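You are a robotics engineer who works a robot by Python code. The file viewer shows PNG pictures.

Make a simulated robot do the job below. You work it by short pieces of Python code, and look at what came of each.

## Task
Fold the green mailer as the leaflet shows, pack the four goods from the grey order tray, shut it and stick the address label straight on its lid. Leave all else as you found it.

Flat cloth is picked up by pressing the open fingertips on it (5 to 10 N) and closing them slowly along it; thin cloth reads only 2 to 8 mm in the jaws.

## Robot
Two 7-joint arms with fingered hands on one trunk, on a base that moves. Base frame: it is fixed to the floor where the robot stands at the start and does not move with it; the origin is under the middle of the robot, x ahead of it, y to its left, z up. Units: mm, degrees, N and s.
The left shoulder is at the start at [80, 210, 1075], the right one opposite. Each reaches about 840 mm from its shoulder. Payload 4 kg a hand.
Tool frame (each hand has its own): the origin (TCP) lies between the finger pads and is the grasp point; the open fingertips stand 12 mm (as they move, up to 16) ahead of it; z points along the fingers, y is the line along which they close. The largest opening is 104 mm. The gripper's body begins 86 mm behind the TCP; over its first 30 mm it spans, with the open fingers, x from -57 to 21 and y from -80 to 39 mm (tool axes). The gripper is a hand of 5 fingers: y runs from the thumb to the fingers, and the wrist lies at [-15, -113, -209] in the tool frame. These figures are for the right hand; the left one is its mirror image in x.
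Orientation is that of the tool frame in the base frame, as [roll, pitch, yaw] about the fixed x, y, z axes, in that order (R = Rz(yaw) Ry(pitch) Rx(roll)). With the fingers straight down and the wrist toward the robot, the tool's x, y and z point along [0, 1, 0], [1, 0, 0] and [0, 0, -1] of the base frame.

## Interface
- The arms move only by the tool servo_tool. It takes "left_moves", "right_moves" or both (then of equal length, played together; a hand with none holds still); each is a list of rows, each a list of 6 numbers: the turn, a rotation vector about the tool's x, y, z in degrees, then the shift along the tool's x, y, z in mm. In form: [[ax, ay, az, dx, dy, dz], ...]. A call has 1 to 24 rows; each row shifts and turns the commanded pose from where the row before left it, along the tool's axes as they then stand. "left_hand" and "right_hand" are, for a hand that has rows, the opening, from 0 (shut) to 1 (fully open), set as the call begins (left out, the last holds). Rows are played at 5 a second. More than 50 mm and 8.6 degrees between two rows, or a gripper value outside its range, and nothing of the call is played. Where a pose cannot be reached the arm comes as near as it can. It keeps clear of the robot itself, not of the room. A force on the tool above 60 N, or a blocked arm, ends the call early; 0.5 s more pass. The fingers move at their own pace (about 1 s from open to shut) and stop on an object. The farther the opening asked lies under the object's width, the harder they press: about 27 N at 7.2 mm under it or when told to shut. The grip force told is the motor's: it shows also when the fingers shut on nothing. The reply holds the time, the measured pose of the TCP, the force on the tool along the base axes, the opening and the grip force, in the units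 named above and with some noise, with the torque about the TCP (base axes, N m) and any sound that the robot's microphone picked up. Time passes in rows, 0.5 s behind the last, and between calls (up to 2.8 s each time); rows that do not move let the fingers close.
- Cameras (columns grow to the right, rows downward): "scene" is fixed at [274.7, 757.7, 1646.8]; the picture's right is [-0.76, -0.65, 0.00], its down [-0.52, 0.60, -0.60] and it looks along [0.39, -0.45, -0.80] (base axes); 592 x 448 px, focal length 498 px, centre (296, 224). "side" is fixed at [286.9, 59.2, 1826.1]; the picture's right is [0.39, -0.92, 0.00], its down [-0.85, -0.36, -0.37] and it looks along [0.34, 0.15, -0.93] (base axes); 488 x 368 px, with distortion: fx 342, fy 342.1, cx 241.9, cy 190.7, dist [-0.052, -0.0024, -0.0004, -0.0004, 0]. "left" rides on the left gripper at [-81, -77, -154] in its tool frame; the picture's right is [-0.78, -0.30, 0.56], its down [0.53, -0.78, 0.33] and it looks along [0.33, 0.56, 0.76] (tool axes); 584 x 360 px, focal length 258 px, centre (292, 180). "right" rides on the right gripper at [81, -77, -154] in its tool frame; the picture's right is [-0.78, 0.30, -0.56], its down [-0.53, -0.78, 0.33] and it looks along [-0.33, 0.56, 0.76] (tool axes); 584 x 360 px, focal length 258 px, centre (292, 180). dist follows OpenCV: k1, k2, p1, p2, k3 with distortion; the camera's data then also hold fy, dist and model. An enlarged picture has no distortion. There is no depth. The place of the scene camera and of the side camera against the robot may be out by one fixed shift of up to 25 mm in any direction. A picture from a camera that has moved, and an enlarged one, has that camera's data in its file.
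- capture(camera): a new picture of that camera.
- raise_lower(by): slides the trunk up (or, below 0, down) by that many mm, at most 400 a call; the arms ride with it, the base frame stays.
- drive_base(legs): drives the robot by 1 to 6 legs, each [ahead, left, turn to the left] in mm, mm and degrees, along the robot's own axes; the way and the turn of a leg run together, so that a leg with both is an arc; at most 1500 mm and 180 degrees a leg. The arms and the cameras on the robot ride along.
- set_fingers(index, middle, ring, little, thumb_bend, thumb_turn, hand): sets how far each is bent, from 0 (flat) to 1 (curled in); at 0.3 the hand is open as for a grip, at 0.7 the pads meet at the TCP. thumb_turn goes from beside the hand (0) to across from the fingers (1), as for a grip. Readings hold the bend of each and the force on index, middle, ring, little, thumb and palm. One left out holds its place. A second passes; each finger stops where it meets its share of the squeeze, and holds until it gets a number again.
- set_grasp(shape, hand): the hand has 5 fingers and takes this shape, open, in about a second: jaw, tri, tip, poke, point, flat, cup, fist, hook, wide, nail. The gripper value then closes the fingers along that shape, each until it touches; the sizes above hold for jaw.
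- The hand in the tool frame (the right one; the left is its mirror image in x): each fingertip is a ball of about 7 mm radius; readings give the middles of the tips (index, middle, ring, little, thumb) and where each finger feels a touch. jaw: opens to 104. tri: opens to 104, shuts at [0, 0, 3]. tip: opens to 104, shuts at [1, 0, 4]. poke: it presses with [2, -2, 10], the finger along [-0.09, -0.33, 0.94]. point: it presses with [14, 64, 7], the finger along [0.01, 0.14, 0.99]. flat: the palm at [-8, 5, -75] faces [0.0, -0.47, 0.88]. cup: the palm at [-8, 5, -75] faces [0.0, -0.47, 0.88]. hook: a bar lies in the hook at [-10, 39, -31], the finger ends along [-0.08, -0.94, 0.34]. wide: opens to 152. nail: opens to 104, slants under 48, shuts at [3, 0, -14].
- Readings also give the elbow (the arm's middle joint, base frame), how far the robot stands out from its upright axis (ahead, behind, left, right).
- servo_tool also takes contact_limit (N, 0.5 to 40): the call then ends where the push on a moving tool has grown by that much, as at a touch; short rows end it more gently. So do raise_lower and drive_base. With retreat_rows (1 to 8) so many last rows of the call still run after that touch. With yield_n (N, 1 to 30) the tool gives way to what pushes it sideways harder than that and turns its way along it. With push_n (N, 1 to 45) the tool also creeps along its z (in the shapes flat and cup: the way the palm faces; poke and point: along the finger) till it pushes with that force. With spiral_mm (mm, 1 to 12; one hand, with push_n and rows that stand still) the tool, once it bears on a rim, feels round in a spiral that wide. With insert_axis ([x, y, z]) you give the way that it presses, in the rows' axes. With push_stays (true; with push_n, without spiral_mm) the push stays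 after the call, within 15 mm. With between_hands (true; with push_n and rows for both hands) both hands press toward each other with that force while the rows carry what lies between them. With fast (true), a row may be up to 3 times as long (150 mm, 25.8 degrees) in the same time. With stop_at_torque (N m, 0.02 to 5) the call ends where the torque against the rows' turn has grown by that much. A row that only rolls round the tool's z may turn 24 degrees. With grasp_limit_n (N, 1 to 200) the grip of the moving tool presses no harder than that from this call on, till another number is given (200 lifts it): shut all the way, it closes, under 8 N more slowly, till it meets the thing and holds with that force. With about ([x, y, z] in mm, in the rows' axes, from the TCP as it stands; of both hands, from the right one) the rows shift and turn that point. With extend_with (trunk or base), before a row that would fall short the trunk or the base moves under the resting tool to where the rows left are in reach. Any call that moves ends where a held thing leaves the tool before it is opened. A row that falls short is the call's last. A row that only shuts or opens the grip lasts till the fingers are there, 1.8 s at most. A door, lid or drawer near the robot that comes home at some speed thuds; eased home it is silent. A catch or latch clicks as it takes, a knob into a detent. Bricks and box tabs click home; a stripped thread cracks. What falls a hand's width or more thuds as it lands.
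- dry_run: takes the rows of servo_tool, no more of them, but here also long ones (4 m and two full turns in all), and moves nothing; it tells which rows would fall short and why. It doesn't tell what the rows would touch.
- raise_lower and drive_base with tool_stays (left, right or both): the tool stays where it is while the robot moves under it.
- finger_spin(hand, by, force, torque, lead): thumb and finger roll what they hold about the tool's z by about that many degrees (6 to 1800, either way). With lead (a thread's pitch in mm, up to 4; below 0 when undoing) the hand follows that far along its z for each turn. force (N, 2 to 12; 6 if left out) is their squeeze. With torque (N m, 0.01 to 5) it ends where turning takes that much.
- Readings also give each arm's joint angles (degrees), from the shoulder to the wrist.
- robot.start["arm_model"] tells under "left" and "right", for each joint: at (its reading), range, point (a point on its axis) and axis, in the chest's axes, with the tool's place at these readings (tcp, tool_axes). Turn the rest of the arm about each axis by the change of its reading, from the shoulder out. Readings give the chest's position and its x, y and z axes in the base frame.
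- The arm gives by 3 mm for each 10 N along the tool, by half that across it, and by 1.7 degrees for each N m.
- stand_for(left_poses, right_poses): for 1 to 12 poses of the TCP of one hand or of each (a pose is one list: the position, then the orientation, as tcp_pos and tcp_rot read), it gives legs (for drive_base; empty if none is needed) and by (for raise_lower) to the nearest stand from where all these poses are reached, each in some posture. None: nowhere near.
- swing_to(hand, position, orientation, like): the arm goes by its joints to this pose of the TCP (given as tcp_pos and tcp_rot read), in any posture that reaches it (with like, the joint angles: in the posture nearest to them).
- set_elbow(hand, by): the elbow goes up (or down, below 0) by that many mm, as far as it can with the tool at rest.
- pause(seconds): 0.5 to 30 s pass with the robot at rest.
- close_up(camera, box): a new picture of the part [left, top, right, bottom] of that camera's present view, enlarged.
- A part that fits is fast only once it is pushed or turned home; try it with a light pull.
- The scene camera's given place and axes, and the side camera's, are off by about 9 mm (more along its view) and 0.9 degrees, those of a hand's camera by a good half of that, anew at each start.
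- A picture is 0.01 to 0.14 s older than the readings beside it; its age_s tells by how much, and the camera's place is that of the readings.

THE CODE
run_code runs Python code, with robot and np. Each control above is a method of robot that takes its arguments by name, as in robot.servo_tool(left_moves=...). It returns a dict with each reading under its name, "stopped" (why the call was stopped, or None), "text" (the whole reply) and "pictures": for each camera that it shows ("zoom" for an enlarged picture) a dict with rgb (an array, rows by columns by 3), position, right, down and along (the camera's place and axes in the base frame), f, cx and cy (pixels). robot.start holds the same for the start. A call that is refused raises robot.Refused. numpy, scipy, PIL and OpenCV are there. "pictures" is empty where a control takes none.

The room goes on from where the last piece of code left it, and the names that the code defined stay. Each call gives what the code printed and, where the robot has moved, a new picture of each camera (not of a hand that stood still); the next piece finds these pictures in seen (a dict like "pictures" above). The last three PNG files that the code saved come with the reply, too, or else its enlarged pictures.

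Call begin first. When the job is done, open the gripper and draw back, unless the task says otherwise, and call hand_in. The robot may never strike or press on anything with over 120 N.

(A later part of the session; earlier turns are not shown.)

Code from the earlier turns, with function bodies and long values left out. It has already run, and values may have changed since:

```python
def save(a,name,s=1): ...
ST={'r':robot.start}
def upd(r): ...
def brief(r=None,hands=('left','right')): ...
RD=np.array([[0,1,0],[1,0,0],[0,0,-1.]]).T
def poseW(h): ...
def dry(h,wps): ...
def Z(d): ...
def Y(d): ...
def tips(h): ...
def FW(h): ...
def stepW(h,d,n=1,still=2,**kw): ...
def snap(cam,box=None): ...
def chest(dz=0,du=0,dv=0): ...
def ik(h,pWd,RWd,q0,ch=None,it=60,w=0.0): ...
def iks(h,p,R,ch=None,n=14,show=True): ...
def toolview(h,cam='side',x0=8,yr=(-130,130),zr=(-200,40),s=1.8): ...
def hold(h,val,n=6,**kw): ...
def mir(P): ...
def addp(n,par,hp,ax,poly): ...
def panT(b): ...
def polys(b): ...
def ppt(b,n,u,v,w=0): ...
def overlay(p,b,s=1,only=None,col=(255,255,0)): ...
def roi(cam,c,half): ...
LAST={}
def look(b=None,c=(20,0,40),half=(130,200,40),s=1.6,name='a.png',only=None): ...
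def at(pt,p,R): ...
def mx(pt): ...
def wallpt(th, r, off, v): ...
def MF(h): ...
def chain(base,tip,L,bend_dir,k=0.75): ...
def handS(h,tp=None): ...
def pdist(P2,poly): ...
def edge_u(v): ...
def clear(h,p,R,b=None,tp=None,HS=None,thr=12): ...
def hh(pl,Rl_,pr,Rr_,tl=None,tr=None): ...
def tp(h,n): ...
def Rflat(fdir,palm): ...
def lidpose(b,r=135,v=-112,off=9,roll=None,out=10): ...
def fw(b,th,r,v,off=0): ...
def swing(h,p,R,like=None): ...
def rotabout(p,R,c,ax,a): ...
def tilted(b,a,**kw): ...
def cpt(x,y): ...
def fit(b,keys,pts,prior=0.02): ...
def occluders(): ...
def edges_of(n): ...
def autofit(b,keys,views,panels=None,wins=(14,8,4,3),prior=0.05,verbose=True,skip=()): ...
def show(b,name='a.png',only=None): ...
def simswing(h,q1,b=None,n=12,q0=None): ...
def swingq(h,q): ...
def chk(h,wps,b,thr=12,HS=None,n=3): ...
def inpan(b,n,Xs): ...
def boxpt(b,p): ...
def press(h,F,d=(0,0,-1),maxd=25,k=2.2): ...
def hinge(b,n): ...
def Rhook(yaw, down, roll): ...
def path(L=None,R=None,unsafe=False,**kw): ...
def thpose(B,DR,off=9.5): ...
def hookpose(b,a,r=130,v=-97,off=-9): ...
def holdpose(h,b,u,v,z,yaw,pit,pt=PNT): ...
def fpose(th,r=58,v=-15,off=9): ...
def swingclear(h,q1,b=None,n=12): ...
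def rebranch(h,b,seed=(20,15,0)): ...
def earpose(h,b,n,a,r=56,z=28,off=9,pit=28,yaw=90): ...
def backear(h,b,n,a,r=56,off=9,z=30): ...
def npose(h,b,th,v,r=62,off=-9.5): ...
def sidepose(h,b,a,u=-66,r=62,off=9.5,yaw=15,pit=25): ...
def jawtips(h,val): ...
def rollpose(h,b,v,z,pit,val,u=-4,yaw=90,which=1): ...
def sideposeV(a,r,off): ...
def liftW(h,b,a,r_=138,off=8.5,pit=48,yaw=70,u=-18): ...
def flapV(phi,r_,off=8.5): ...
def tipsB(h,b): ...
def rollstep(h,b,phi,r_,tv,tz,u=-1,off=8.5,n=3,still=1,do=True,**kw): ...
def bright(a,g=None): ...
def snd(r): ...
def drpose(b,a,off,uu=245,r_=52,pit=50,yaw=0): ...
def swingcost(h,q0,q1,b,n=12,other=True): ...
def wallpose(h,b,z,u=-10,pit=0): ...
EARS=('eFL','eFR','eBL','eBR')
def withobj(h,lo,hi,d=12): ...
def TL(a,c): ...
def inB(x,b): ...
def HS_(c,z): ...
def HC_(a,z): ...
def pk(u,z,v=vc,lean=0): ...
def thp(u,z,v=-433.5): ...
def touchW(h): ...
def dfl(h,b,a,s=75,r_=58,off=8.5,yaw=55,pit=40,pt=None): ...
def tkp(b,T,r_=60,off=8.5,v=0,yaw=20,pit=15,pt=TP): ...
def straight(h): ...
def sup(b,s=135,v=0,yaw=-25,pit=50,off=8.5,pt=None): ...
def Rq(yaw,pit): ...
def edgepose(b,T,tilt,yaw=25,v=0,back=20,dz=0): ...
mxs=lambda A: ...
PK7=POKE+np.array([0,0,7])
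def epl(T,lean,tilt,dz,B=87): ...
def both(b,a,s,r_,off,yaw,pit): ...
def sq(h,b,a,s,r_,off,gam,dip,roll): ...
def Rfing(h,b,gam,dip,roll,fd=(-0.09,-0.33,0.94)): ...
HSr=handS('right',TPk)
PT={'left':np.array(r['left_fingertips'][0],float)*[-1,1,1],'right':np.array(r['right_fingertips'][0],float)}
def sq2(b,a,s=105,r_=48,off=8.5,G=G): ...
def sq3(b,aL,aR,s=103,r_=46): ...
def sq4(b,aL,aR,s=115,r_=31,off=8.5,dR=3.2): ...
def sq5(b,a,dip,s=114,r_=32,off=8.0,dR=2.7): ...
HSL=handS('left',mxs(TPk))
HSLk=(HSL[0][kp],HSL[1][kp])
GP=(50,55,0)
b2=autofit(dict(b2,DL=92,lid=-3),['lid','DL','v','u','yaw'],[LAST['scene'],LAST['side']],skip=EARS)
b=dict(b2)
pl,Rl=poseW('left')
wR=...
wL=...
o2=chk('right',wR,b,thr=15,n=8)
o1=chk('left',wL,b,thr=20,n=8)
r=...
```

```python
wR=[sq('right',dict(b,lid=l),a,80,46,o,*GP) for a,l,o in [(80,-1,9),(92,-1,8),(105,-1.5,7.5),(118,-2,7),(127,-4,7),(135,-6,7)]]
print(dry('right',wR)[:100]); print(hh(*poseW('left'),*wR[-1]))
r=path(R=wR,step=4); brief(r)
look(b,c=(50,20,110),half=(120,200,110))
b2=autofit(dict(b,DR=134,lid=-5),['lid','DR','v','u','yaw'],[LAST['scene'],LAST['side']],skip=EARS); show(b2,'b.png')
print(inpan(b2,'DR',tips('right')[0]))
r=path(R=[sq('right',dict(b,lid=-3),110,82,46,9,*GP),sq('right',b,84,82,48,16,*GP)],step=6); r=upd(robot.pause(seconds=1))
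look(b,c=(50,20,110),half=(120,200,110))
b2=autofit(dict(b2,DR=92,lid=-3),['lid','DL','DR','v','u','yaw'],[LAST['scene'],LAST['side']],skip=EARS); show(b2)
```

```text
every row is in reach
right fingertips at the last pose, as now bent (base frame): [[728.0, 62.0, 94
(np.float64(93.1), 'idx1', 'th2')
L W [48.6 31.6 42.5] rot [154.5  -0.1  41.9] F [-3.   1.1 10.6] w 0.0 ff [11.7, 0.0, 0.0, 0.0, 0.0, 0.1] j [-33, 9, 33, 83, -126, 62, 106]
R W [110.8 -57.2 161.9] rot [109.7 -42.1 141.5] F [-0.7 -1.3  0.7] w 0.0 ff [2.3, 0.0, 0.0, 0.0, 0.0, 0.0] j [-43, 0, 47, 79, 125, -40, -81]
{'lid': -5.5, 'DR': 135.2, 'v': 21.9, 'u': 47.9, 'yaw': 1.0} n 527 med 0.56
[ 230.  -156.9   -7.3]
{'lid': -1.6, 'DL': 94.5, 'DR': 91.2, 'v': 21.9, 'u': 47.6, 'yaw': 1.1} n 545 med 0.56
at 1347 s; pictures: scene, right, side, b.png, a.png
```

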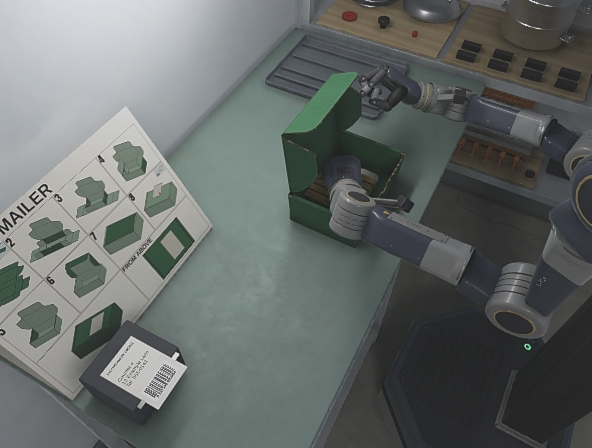

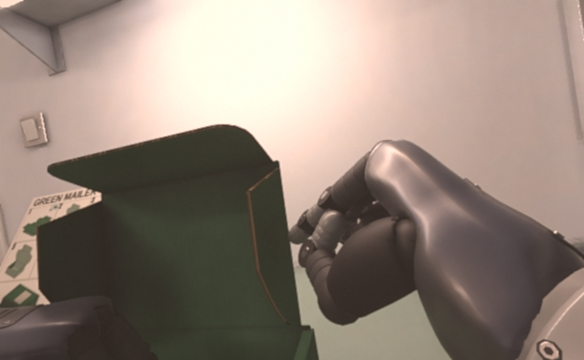

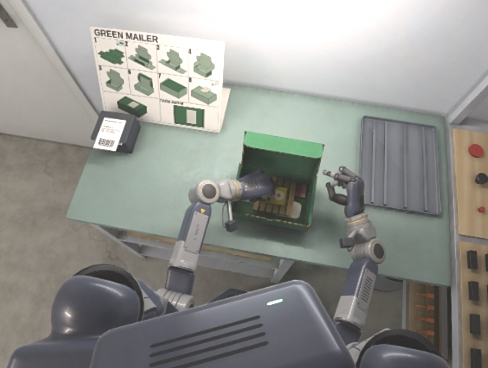

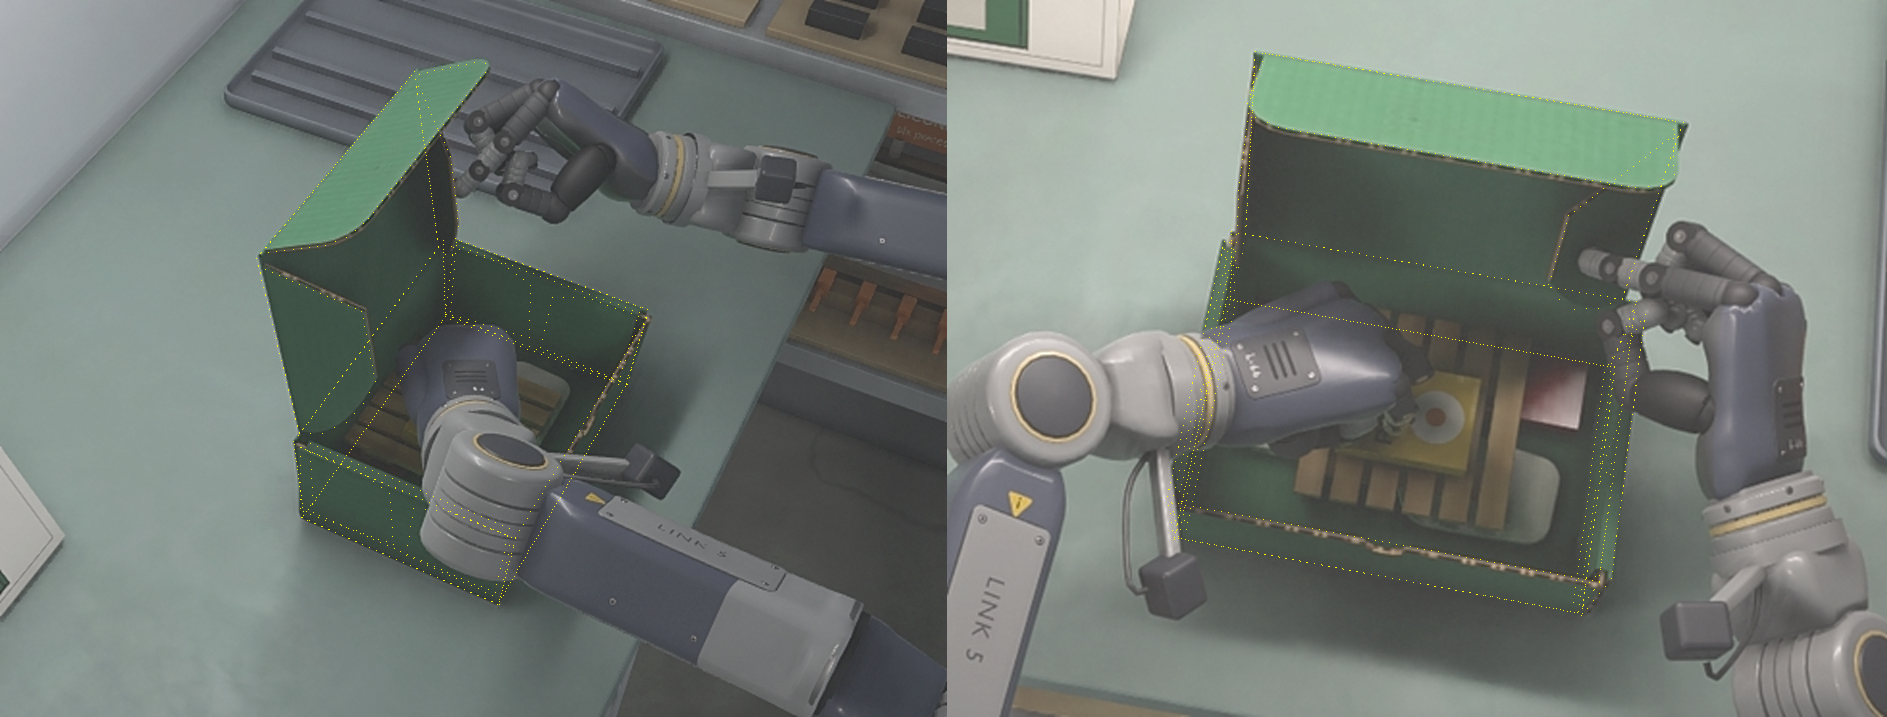

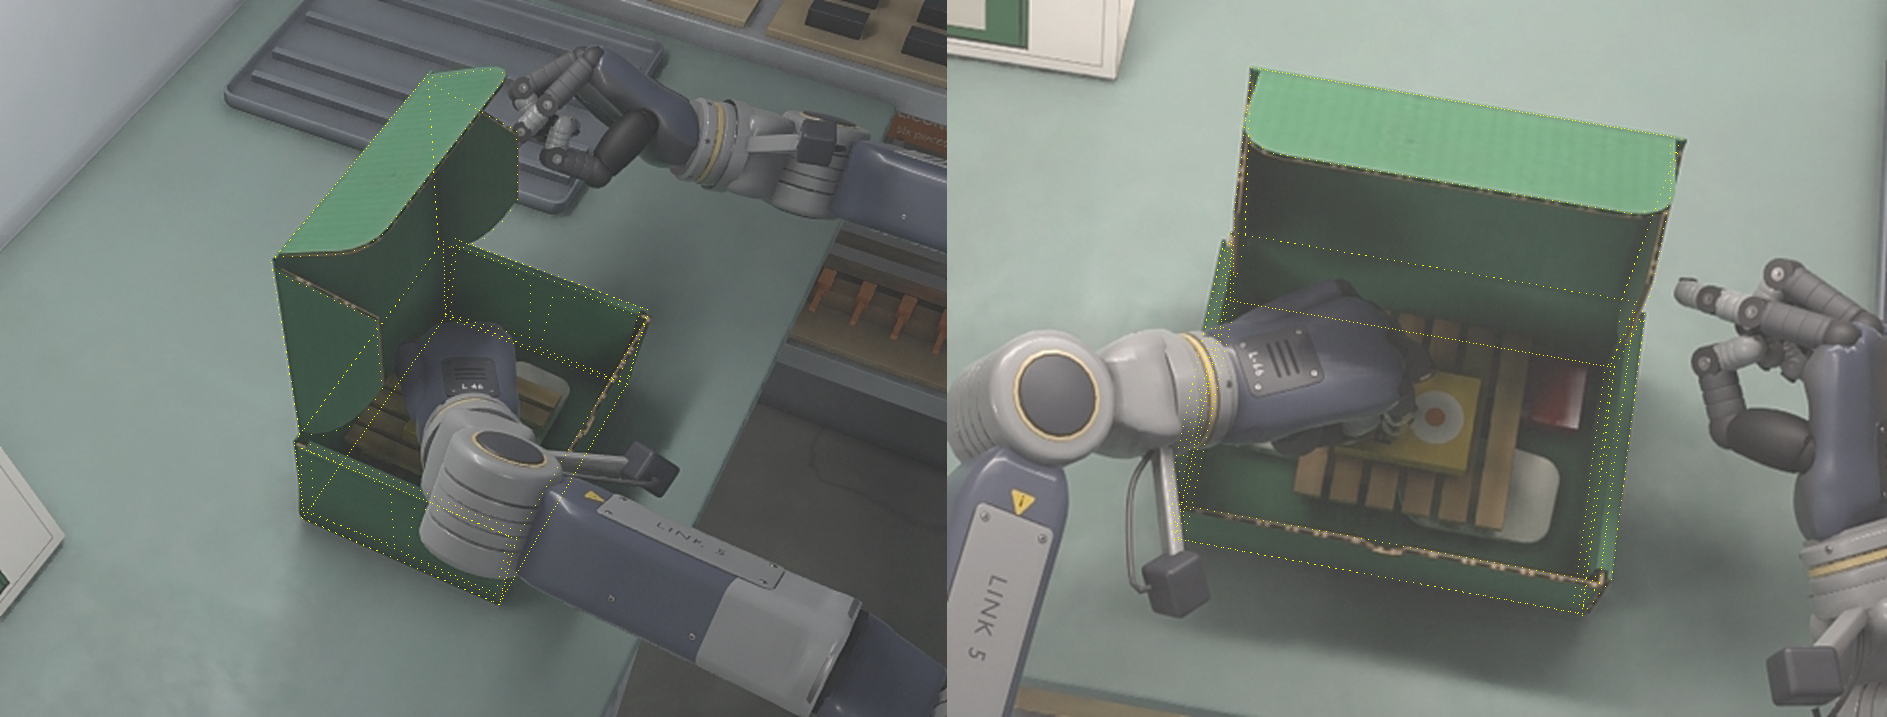

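```python
b=dict(b2)
wR=[sq('right',dict(b,lid=l),a,80,46,o,*GP) for a,l,o in [(92,-1,8),(105,-1.5,7.5),(118,-2,7),(128,-4,7),(138.5,-6,7)]]
r=path(R=wR,step=5); brief(r,['right'])
r=path(R=[sq('right',dict(b,lid=-3),110,82,46,9,*GP),sq('right',b,84,82,48,30,*GP)],step=6); r=upd(robot.pause(seconds=1))
look(b,c=(50,20,110),half=(120,200,110))
b=autofit(dict(b,DR=94,lid=-2),['lid','DL','DR','v','u','yaw'],[LAST['scene'],LAST['side']],skip=EARS); show(b)
res=[]
for (u,v,z) in [(-6,0,38),(-35,0,24),(-35,25,24)]:
  for yl in (-10,-25,-40):
    for pit in (15,25,35,45):
      wl=holdpose('left',b,u,v,z,yl,pit,PK7); row=[]
      for lid in (25,35,45):
        c=clear('left',*wl,dict(b,B=88,lid=lid),HS=HSL,thr=60); [c.pop(k,None) for k in('base','table','tray')]
        m=min(c.items(),key=lambda kv:kv[1][0]); row.append((m[0],*m[1]))
      res.append((row[1][1],u,v,yl,pit,row))
for x in sorted(res,key=lambda x:-x[0])[:8]: print(x)
```

```text
R W [114.  -58.4 161.8] rot [109.8 -42.1 141.1] F [-1.8 -2.3  0.1] w 0.0 ff [2.5, 0.1, 0.1, 0.1, 0.1, 0.0] j [-42, 1, 45, 79, 125, -39, -82]
{'lid': -1.8, 'DL': 94.2, 'DR': 97.4, 'v': 21.7, 'u': 47.9, 'yaw': 1.1} n 562 med 0.57
(5.1, -6, 0, -10, 15, [('F', 8.1, 'th1'), ('T', 5.1, 'wrist'), ('T', -17.5, 'palm')])
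(-0.9, -6, 0, -25, 25, [('F', -0.9, 'th1'), ('F', -0.9, 'th1'), ('T', -8.3, 'palm')])
(-1.0, -6, 0, -40, 35, [('F', -0.3, 'th1'), ('DL', -1.0, 'palm'), ('DL', -7.7, 'palm')])
(-2.7, -6, 0, -40, 25, [('F', 7.5, 'th1'), ('DL', -2.7, 'palm'), ('T', -20.5, 'wrist')])
(-5.0, -6, 0, -10, 25, [('F', -5.0, 'th1'), ('F', -5.0, 'th1'), ('T', -5.9, 'palm')])
(-7.2, -35, 0, -10, 45, [('F', -7.2, 'th2'), ('F', -7.2, 'th2'), ('F', -7.2, 'th2')])
(-7.2, -35, 25, -10, 45, [('F', -7.2, 'th2'), ('F', -7.2, 'th2'), ('F', -7.2, 'th2')])
(-7.5, -35, 0, -40, 45, [('F', -7.5, 'th2'), ('F', -7.5, 'th2'), ('F', -7.5, 'th2')])
at 1354 s; pictures: scene, right, side, a.png
```

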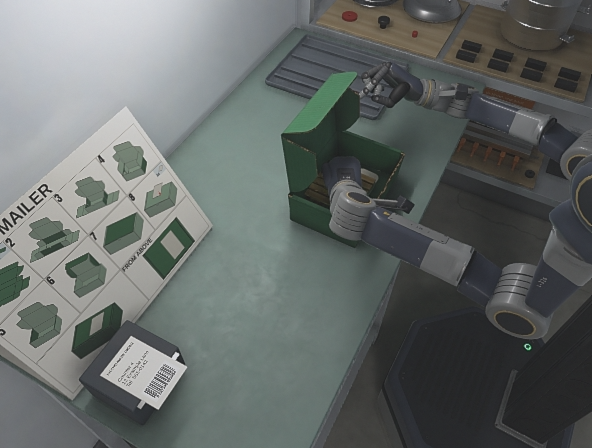

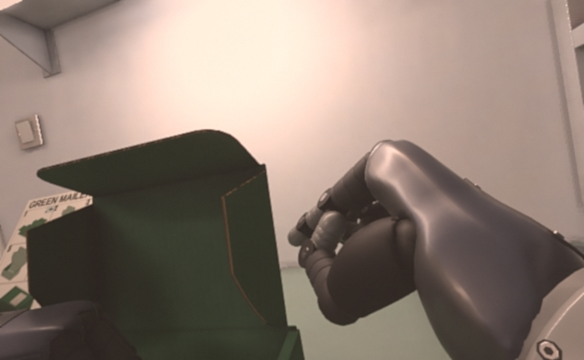

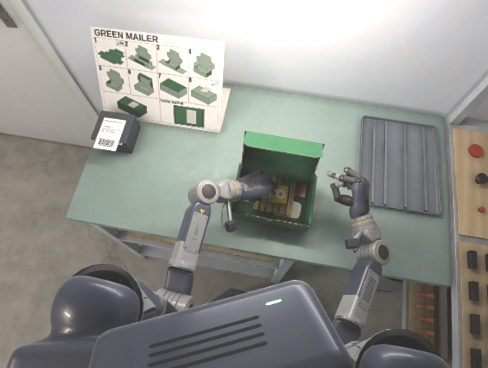

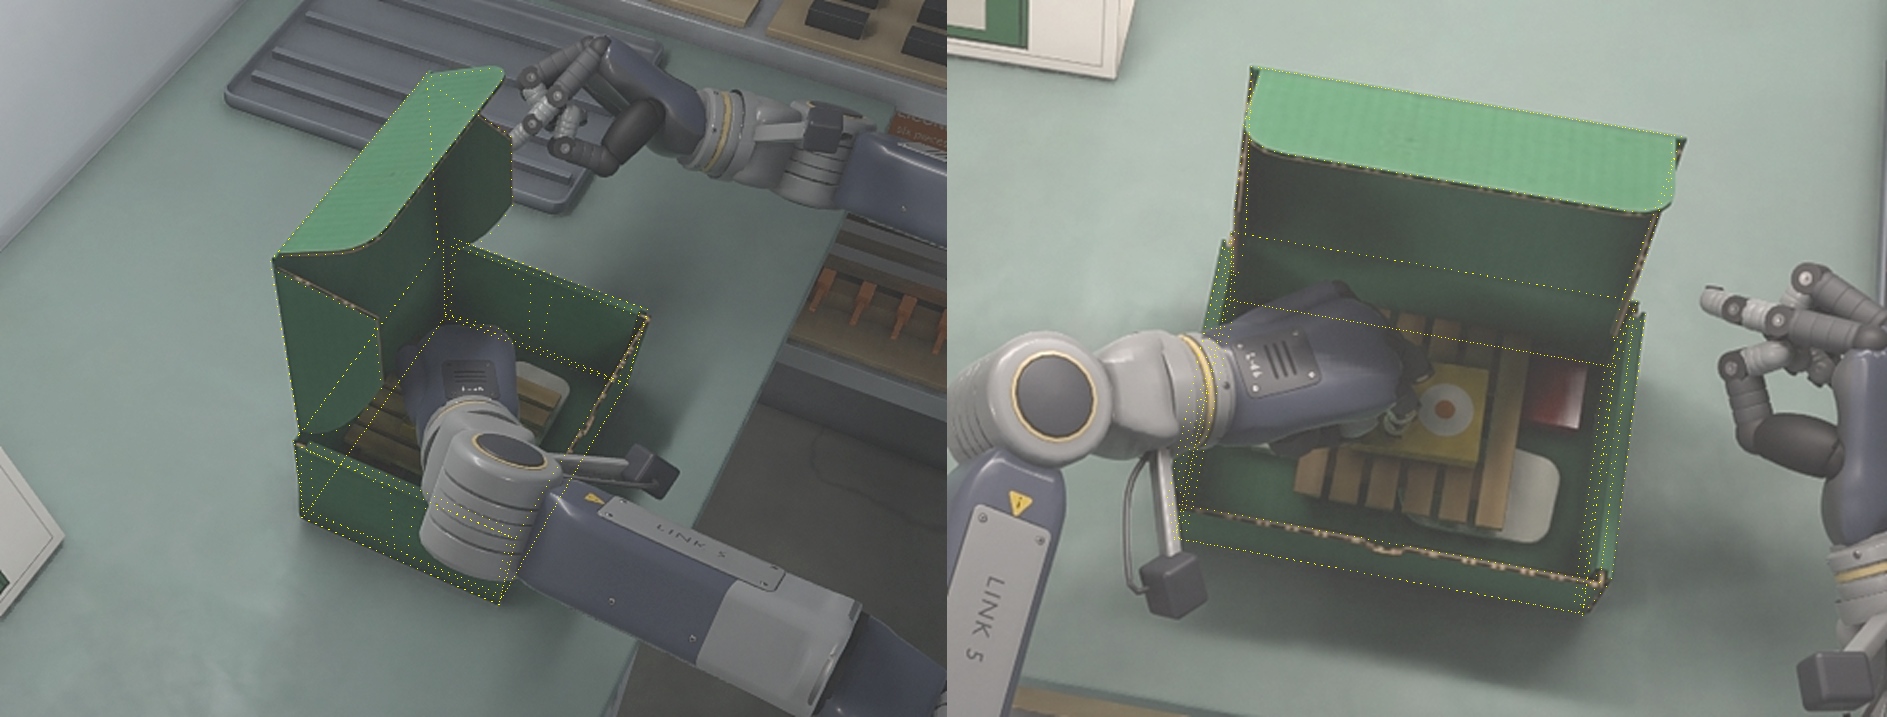

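```python
wL=[holdpose('left',b,0,6,50,-60,25,PK7),holdpose('left',b,-22,10,95,-58,26,PK7),holdpose('left',b,-75,80,135,-52,30,PK7),(np.array([-40,270,130.]),Rq(-65,30))]
if chk('left',wL,b,thr=20,n=8): r=path(L=wL,step=18); brief(r,['left'])
TPr=PT['right']
def tk2(b,T,r_=30,off=8.5,v=0,yaw=15,pit=45): return at(TPr,ppt(dict(b,T=T),'T',300+r_,v,-off),Z(b['yaw']+yaw)@Y(-pit)@RD)
HSk2=(HSr[0][~np.isin(HSr[1],['idx3'])],HSr[1][~np.isin(HSr[1],['idx3'])])
for B_,lid,T,pit in [(84,-2,71,35),(84,0,100,45),(88,15,100,58),(88,30,100,70),(88,42,100,75),(85,55,100,55),(85,70,98,48),(85,82,92,48)]:
    bb=dict(b,B=B_,lid=lid,T=T); w=tk2(bb,T,pit=pit); print(lid,w[0].round(),clear('right',*w,bb,HS=HSk2,thr=20),(w[0]+w[1]@[-15,-113,-209]).round())
pr,Rr=poseW('right')
wR=[(pr+[-20,-20,60],Rr),(np.array([60,-90,290.]),Rq(30,40)),tk2(b,71,off=45,pit=38),tk2(b,71,off=14,pit=38)]
chk('right',wR,b,thr=20,n=8); print(dry('right',wR+[tk2(dict(b,B=88,lid=15),100,pit=58),tk2(dict(b,B=88,lid=42),100,pit=75)])[:250])
```

```text
left every row is in reach | {'DL': (11.3, 'palm', [49.0, 31.0, 55.0])}
L W [-38.9 271.5 126.4] rot [150.4   0.3  35.7] F [-0.6  0.  -0.6] w 0.0 ff [0.0, 0.0, 0.0, 0.1, 0.1, 0.1] j [26, 14, 21, 90, -115, 115, 94]
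-2 [128.  21. 246.] {'T': (-9.8, 'th2')} [-72. -52. 353.]
0 [115.  21. 232.] {'T': (3.9, 'th2')} [-100.  -57.  300.]
15 [ 60.  20. 218.] {'T': (7.7, 'th2')} [-163.  -60.  233.]
30 [ 26.  19. 197.] {'T': (9.6, 'th2')} [-196.  -60.  162.]
42 [  4.  19. 173.] {'T': (13.9, 'th2')} [-214.  -60.  118.]
55 [ -7.  19. 151.] {'T': (14.2, 'idx2')} [-230.  -61.  179.]
70 [-22.  18. 115.] {'lid': (16.5, 'mid1'), 'T': (11.0, 'idx2')} [-240.  -60.  171.]
82 [-29.  18.  84.] {'F': (11.5, 'idx2'), 'lid': (13.4, 'mid1'), 'T': (9.7, 'idx2')} [-247.  -60.  140.]
right every row is in reach | {'T': (-7.0, 'th2', [130.0, 21.0, 251.0])}
every row is in reach
right fingertips at the last pose, as now bent (base frame): [[610.0, 114.0, 953.0], [572.0, 83.0, 964.0], [573.0, 64.0, 963.0], [572.0, 50.0, 962.0], [572.0, 98.0, 963.0]]
at 1359 s; pictures: scene, left, side
```

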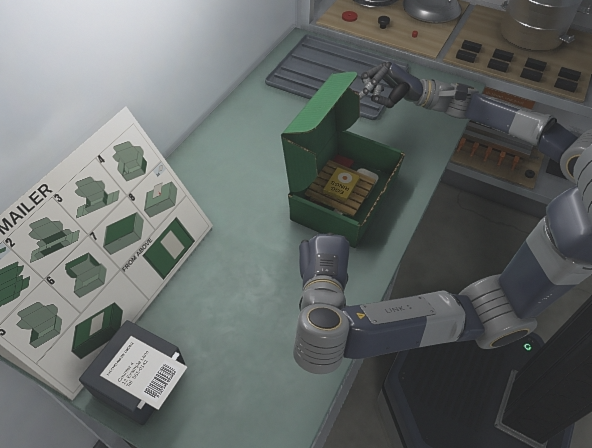

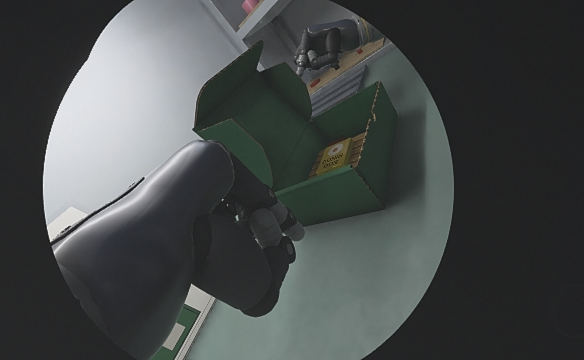

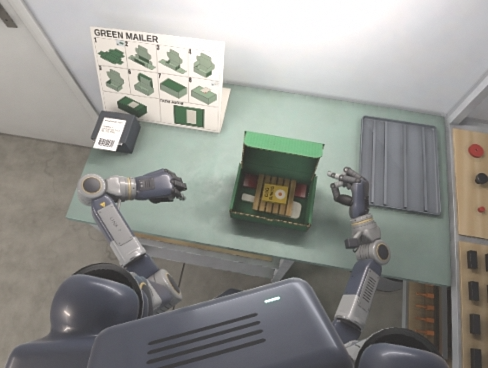

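```python
print(ST['r']['left_joint angles'])
wf=[(np.array([0,290,150.]),Rq(-35,42)),(np.array([60,290,170.]),Rq(0,48))]
if chk('left',wf,b,thr=25,n=8): r=path(L=wf,step=20); brief(r,['left'])
p,R=poseW('left'); q0=np.array(ST['r']['left_joint angles'])
s0=q0.copy(); s0[4]+=180 if q0[4]<0 else -180; s0[5]*=-1; s0[6]+=-180 if q0[6]>0 else 180
q,e,m,el=ik('left',p,R,s0); print(q0,q,e,m,swingcost('left',q0,q,b))
```

```text
[25.7, 13.5, 20.6, 90.5, -114.8, 115.4, 94.2]
left every row is in reach | {}
L W [ 59.9 287.6 170.9] rot [131.9   0.  100.5] F [ 0.2 -0.4  0.1] w 0.0 ff [0.1, 0.1, 0.1, 0.0, 0.0, 0.0] j [17, -15, 3, 111, -116, 23, 117]
[  17.1  -15.4    3.   111.  -116.4   22.9  117.2] [ 17.1 -15.1   2.8 110.9  63.1 -22.8 -62.3] 0.0015916858378925585 36.11795260043682 (99, np.float64(93.40566734628936), np.float64(8.520603903602648))
at 1362 s; pictures: scene, left, side
```

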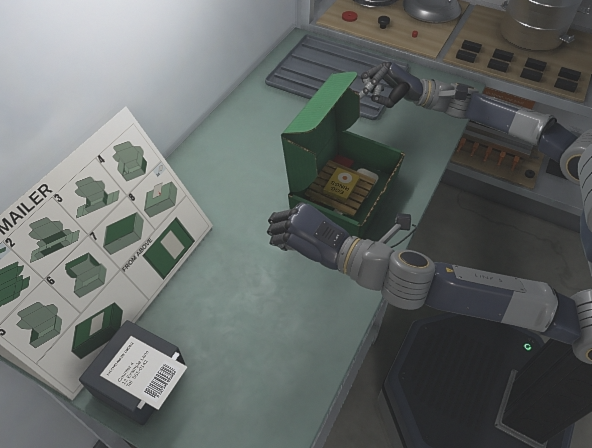

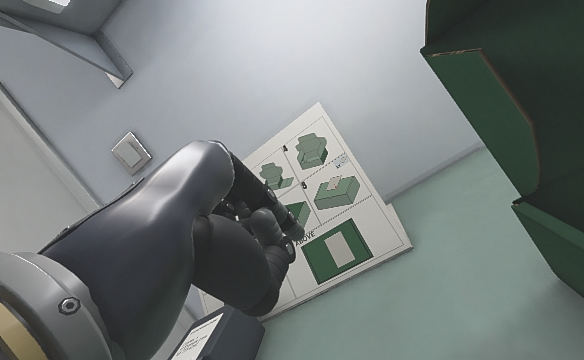

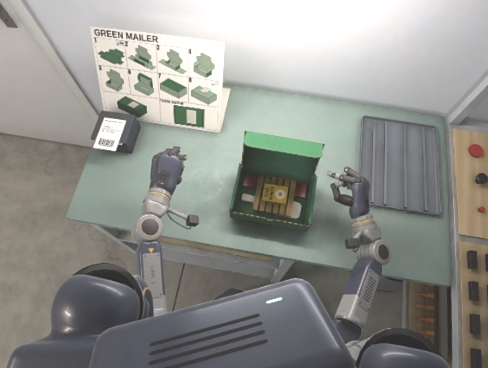

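```python
swing('left',p,R,q)
pr,Rr=poseW('right')
wR=[(pr+[-20,-20,60],Rr),(np.array([70,-90,300.]),Rq(30,25)),tk2(b,71,off=45,pit=10),tk2(b,71,off=13,pit=10)]
if chk('right',wR,b,thr=20,n=8):
    r=path(R=wR,step=18); brief(r,['right'])
for B_,lid,T,pit in [(84,-2,71,10),(84,-2,80,20),(84,-1,90,30),(84,0,100,40),(88,15,100,55)]:
    bb=dict(b,B=B_,lid=lid,T=T); w=tk2(bb,T,pit=pit); print(lid,w[0].round(),clear('right',*w,bb,HS=HSk2,thr=20))
look(b,c=(50,20,140),half=(120,200,130))
```

```text
L W [ 60.  288.2 171.7] rot [131.9  -0.2 100.7] F [-0.5  0.2 -0.3] w 0.0 ff [0.0, 0.0, 0.0, 0.1, 0.0, 0.0] j [15, -16, 4, 111, 63, -22, -62]
elbow [-450.1  201.3  177. ]
right every row is in reach | {'T': (3.4, 'idx3', [131.0, 22.0, 251.0])}
R W [131.2  22.1 251.3] rot [170.4   0.  116.8] F [-0.5  0.1  1.3] w 0.0 ff [0.0, 0.1, 0.0, 0.0, 0.0, 0.0] j [-42, 42, 25, 94, -16, -85, -6]
-2 [129.  22. 247.] {'T': (6.3, 'th2')}
-2 [126.  21. 243.] {'T': (5.8, 'th2')}
-1 [120.  21. 238.] {'T': (6.4, 'th2')}
0 [115.  21. 232.] {'T': (7.1, 'th2')}
15 [ 60.  20. 219.] {'T': (9.6, 'th2')}
at 1372 s; pictures: scene, right, side, a.png
```

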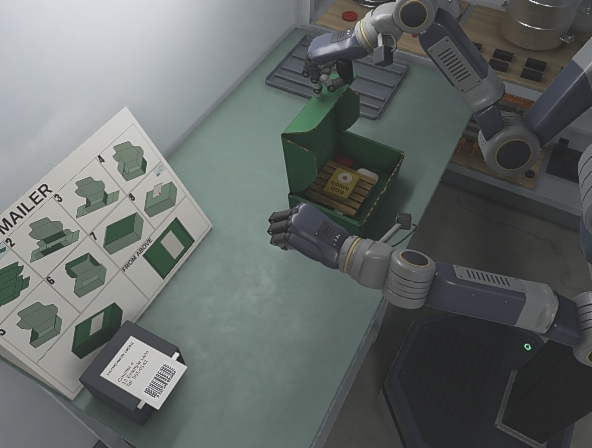

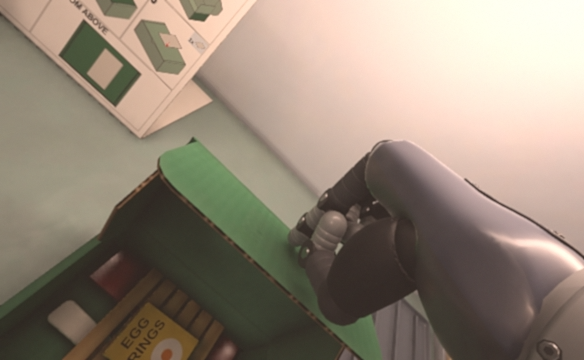

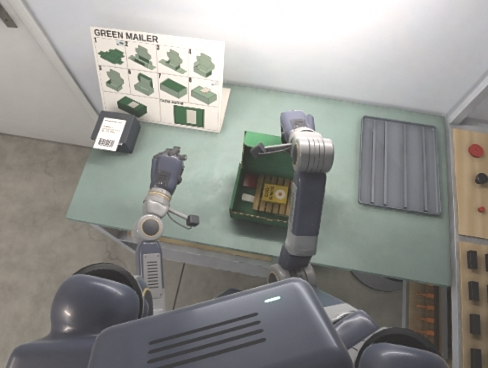

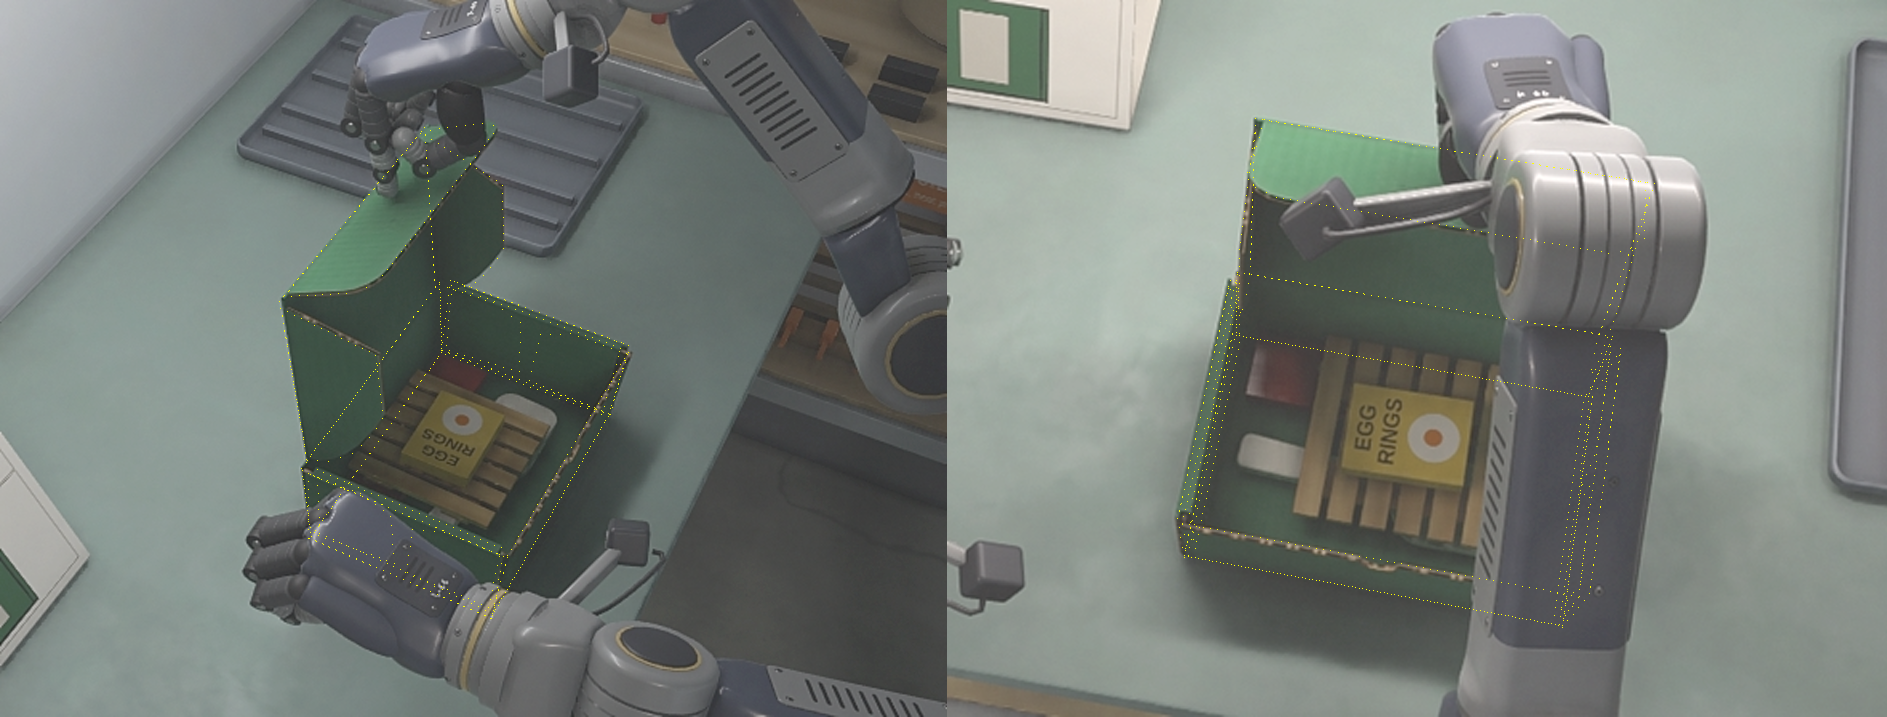

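```python
r=path(L=[(np.array([-20,370,150.]),Rq(-55,38))],step=25)
seq=[(84,-2,72,10),(84,-1.5,82,20),(84,-1,92,30),(85,0,102,40),(86.5,6,103,47),(88,14,103,54)]
for B_,lid,T,pit in seq:
    r=path(R=[tk2(dict(b,B=B_,lid=lid),T,off=8,pit=pit)],step=4,ast=3); print(lid,T,FW('right'),r['right_finger forces'],r['right_fingertips'][0])
look(b,c=(50,20,130),half=(120,200,120))
b2=autofit(dict(b,B=87,lid=12,T=98),['lid','T','u','yaw','v'],[LAST['scene'],LAST['side']],skip=EARS); show(b2)
print(inpan(b2,'T',tips('right')[0]))
```

```text
-2 72 [ 0.5 -0.7  0.5] [0.0, 0.0, 0.1, 0.0, 0.1, 0.0] [2.6, -2.2, 1.5]
-1.5 82 [-1.2 -0.6  2.3] [2.3, 0.1, 0.0, 0.1, 0.0, 0.0] [1.3, -1.1, 3.1]
-1 92 [-1.1  1.7  3.8] [3.6, 0.0, 0.0, 0.0, 0.1, 0.0] [1.6, 2.6, 4.2]
0 102 [0.4 0.  5.4] [5.6, 0.0, 0.0, 0.0, 0.1, 0.1] [2.1, -0.2, 3.2]
6 103 [-0.3 -0.3  4.4] [5.3, 0.0, 0.0, 0.1, 0.1, 0.0] [2.6, -0.9, 1.8]
extra {'heard': 'click, click, click, click'}
14 103 [-1.1 -1.1  5. ] [5.7, 0.0, 0.1, 0.0, 0.0, 0.0] [2.4, 3.2, 3.9]
{'lid': 16.1, 'T': 94.5, 'u': 47.7, 'yaw': 1.0, 'v': 22.5} n 524 med 0.57
[325.8   2.4  -4. ]
at 1382 s; pictures: scene, right, left, side, a.png
```

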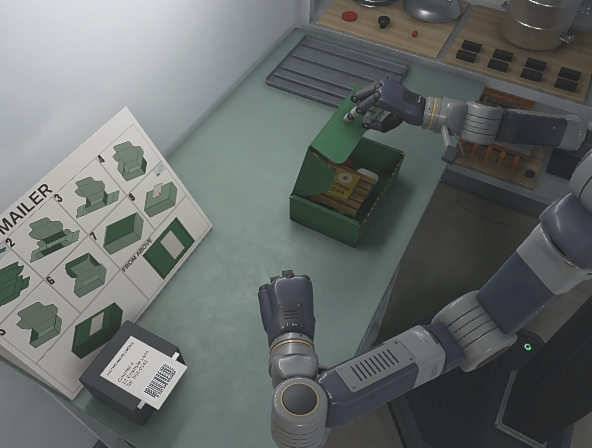

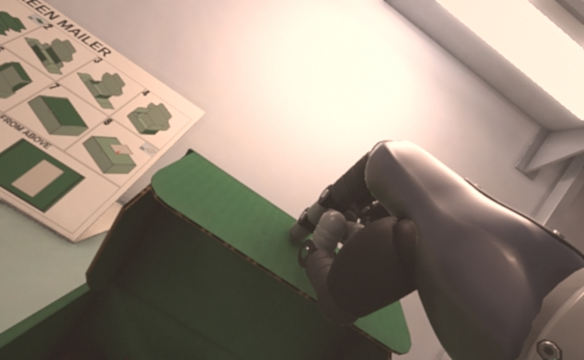

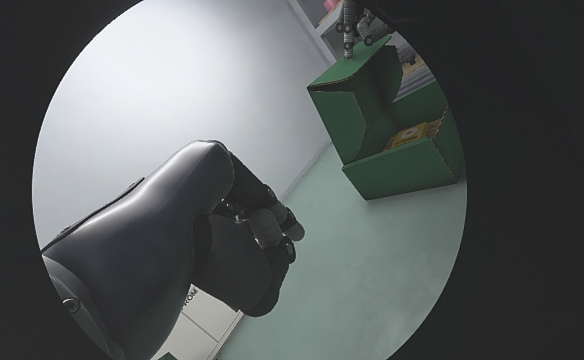

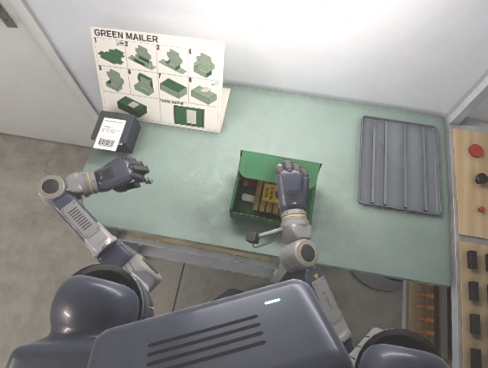

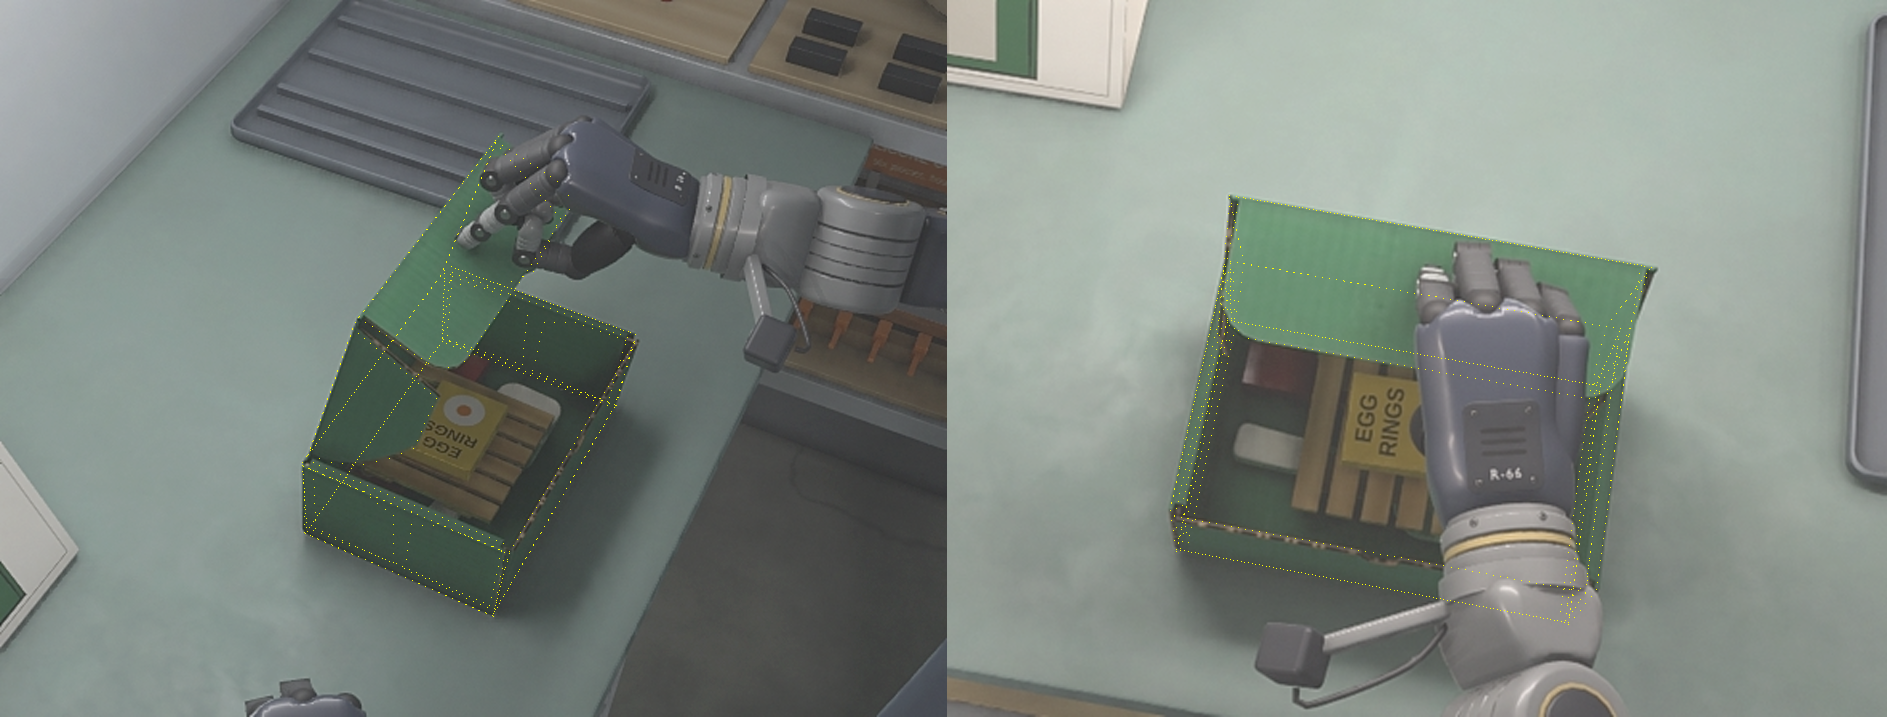

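```python
p1=snap('scene',(325,125,415,195)); p2=snap('side',(222,165,282,225)); 
i1=overlay(p1,b2,1.6); i2=overlay(p2,b2,1.9); h=min(len(i1),len(i2)); save(bright(np.hstack([i1[:h],i2[:h]]),1.8),'b.png')
b3=autofit(b2,['B','F','SL','SR','lid','T'],[LAST['scene'],LAST['side']],skip=EARS,wins=(5,3))
print(ST['r']['left_joint angles'])
r=upd(robot.pause(seconds=1)); print(r['text'][-600:])
```

```text
{'B': 87.9, 'F': 87.7, 'SL': 89.6, 'SR': 87.1, 'lid': 14.8, 'T': 95.3} n 521 med 0.53
[47.5, 23.7, 11.2, 75.8, 73.3, -115.2, -86.8]
 0.95, 0.96, 1.0, 1.0]
right_finger forces: [6.2, 0.1, 0.0, 0.0, 0.0, 0.0]
right_fingertips: [[3.3, -1.8, 2.0], [-8.5, -3.6, -46.7], [-24.7, -6.8, -54.4], [-37.4, -9.3, -61.3], [6.4, -4.8, -41.0]]
right_touch: [[0.1, -2.1, 7.5], -, -, -, -]
right_joint angles: [-54.3, -7.3, 19.0, 108.7, -61.4, -22.7, 61.7]
right_elbow: [267.4, -206.7, 947.7]
trunk travel left (down, up): [-617.0, 223.0]
robot x, y, heading: [180.2, 31.2, 11.2]
stands out: [511.0, 270.0, 590.0, 317.0]
chest position: [177.3, 33.5, 1242.2]
chest axes: [[0.9818, 0.1899, -0.0007], [-0.1899, 0.9818, -0.0006], [0.0006, 0.0007, 1.0]]
at 1383 s; pictures: scene, side, b.png
```

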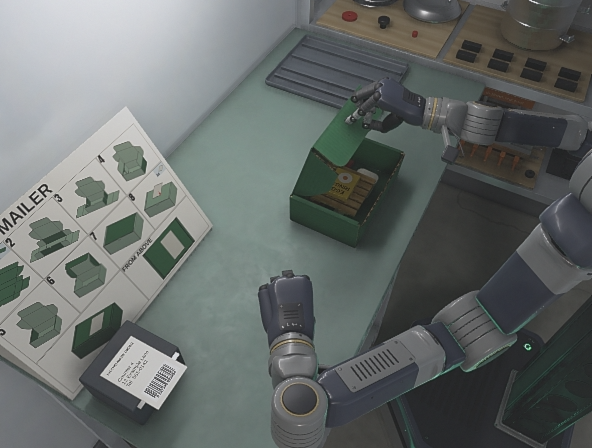

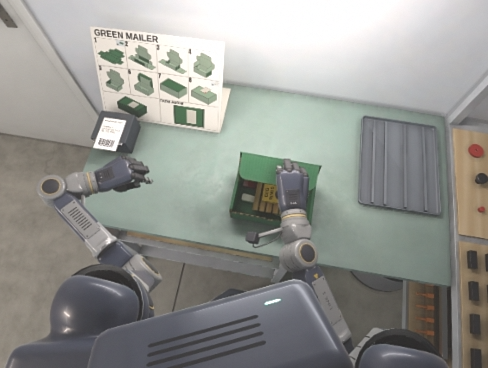

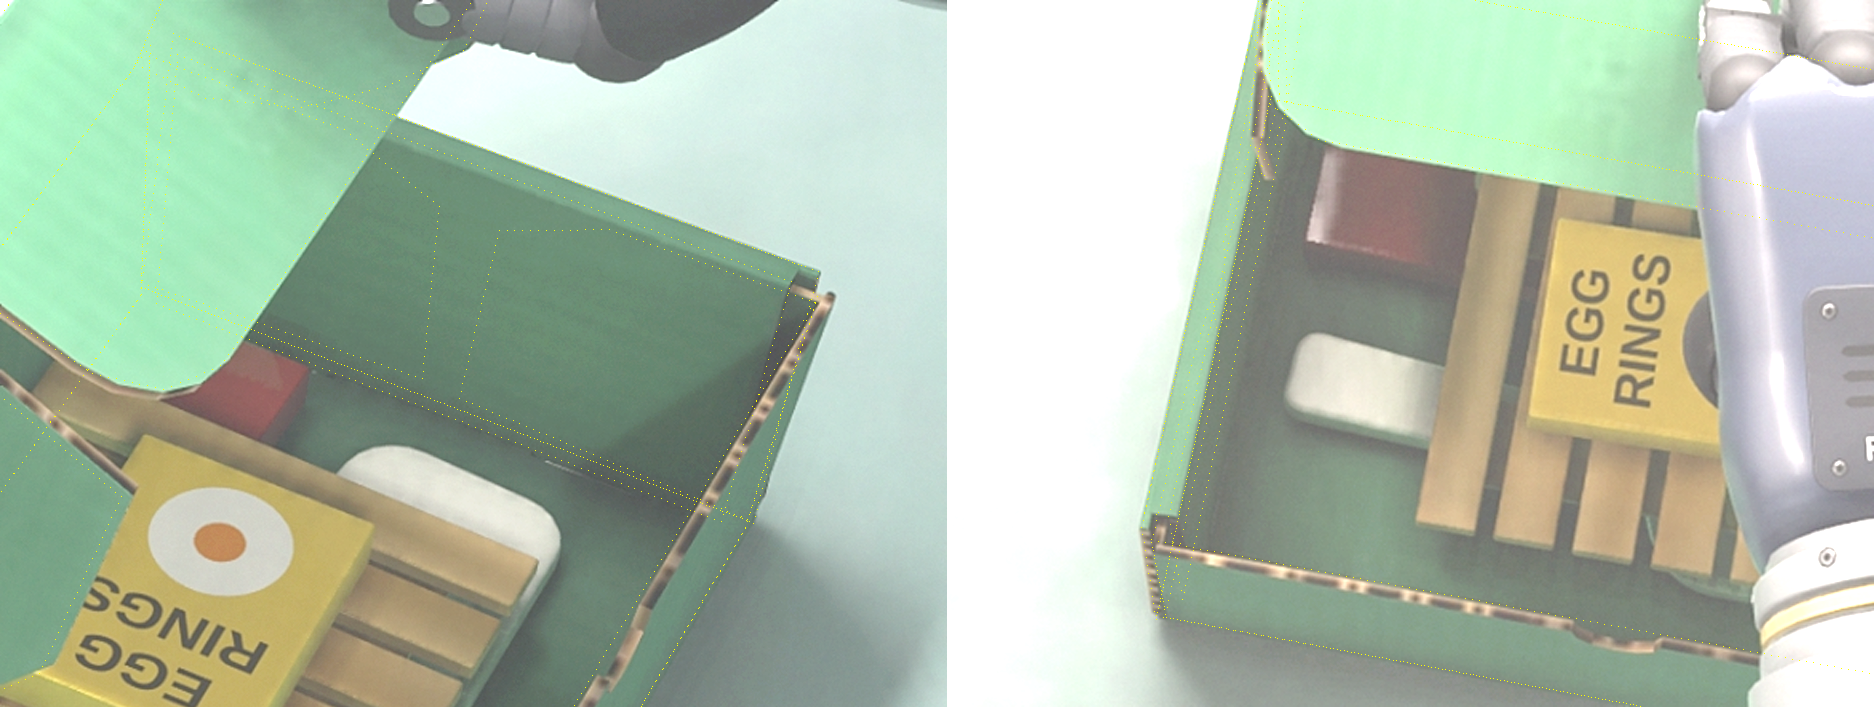

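```python
r=path(L=[(np.array([20,340,150.]),Rq(-25,38))],step=25); print(r['left_joint angles'])
seq=[(88,22,103,61),(88,30,103,68),(88,38,103,72)]
for B_,lid,T,pit in seq:
    r=path(R=[tk2(dict(b,B=B_,lid=lid),T,off=8,pit=pit)],step=4,ast=3); print(lid,T,FW('right'),r['right_finger forces'],r['right_fingertips'][0])
look(b,c=(40,20,110),half=(120,200,110))
b2=autofit(dict(b3,lid=38,T=95),['lid','T','u','yaw','v'],[LAST['scene'],LAST['side']],skip=EARS); show(b2)
print(inpan(b2,'T',tips('right')[0]))
```

```text
[37.6, 2.8, 11.6, 99.6, 71.1, -78.7, -74.0]
22 103 [-1.2  0.   4.8] [4.5, 0.0, 0.0, 0.0, 0.0, 0.1] [1.9, 1.3, 4.0]
30 103 [-0.5 -0.2  3.8] [3.3, 0.0, 0.0, 0.0, 0.0, 0.1] [1.7, 2.5, 3.9]
38 103 [-1.8 -0.7  2.2] [2.9, 0.0, 0.0, 0.0, 0.1, 0.0] [1.7, 2.5, 3.9]
{'lid': 30.3, 'T': 102.5, 'u': 46.2, 'yaw': 0.9, 'v': 22.4} n 598 med 0.61
[346.7  -0.4  -5.3]
at 1390 s; pictures: scene, right, left, side, a.png
```

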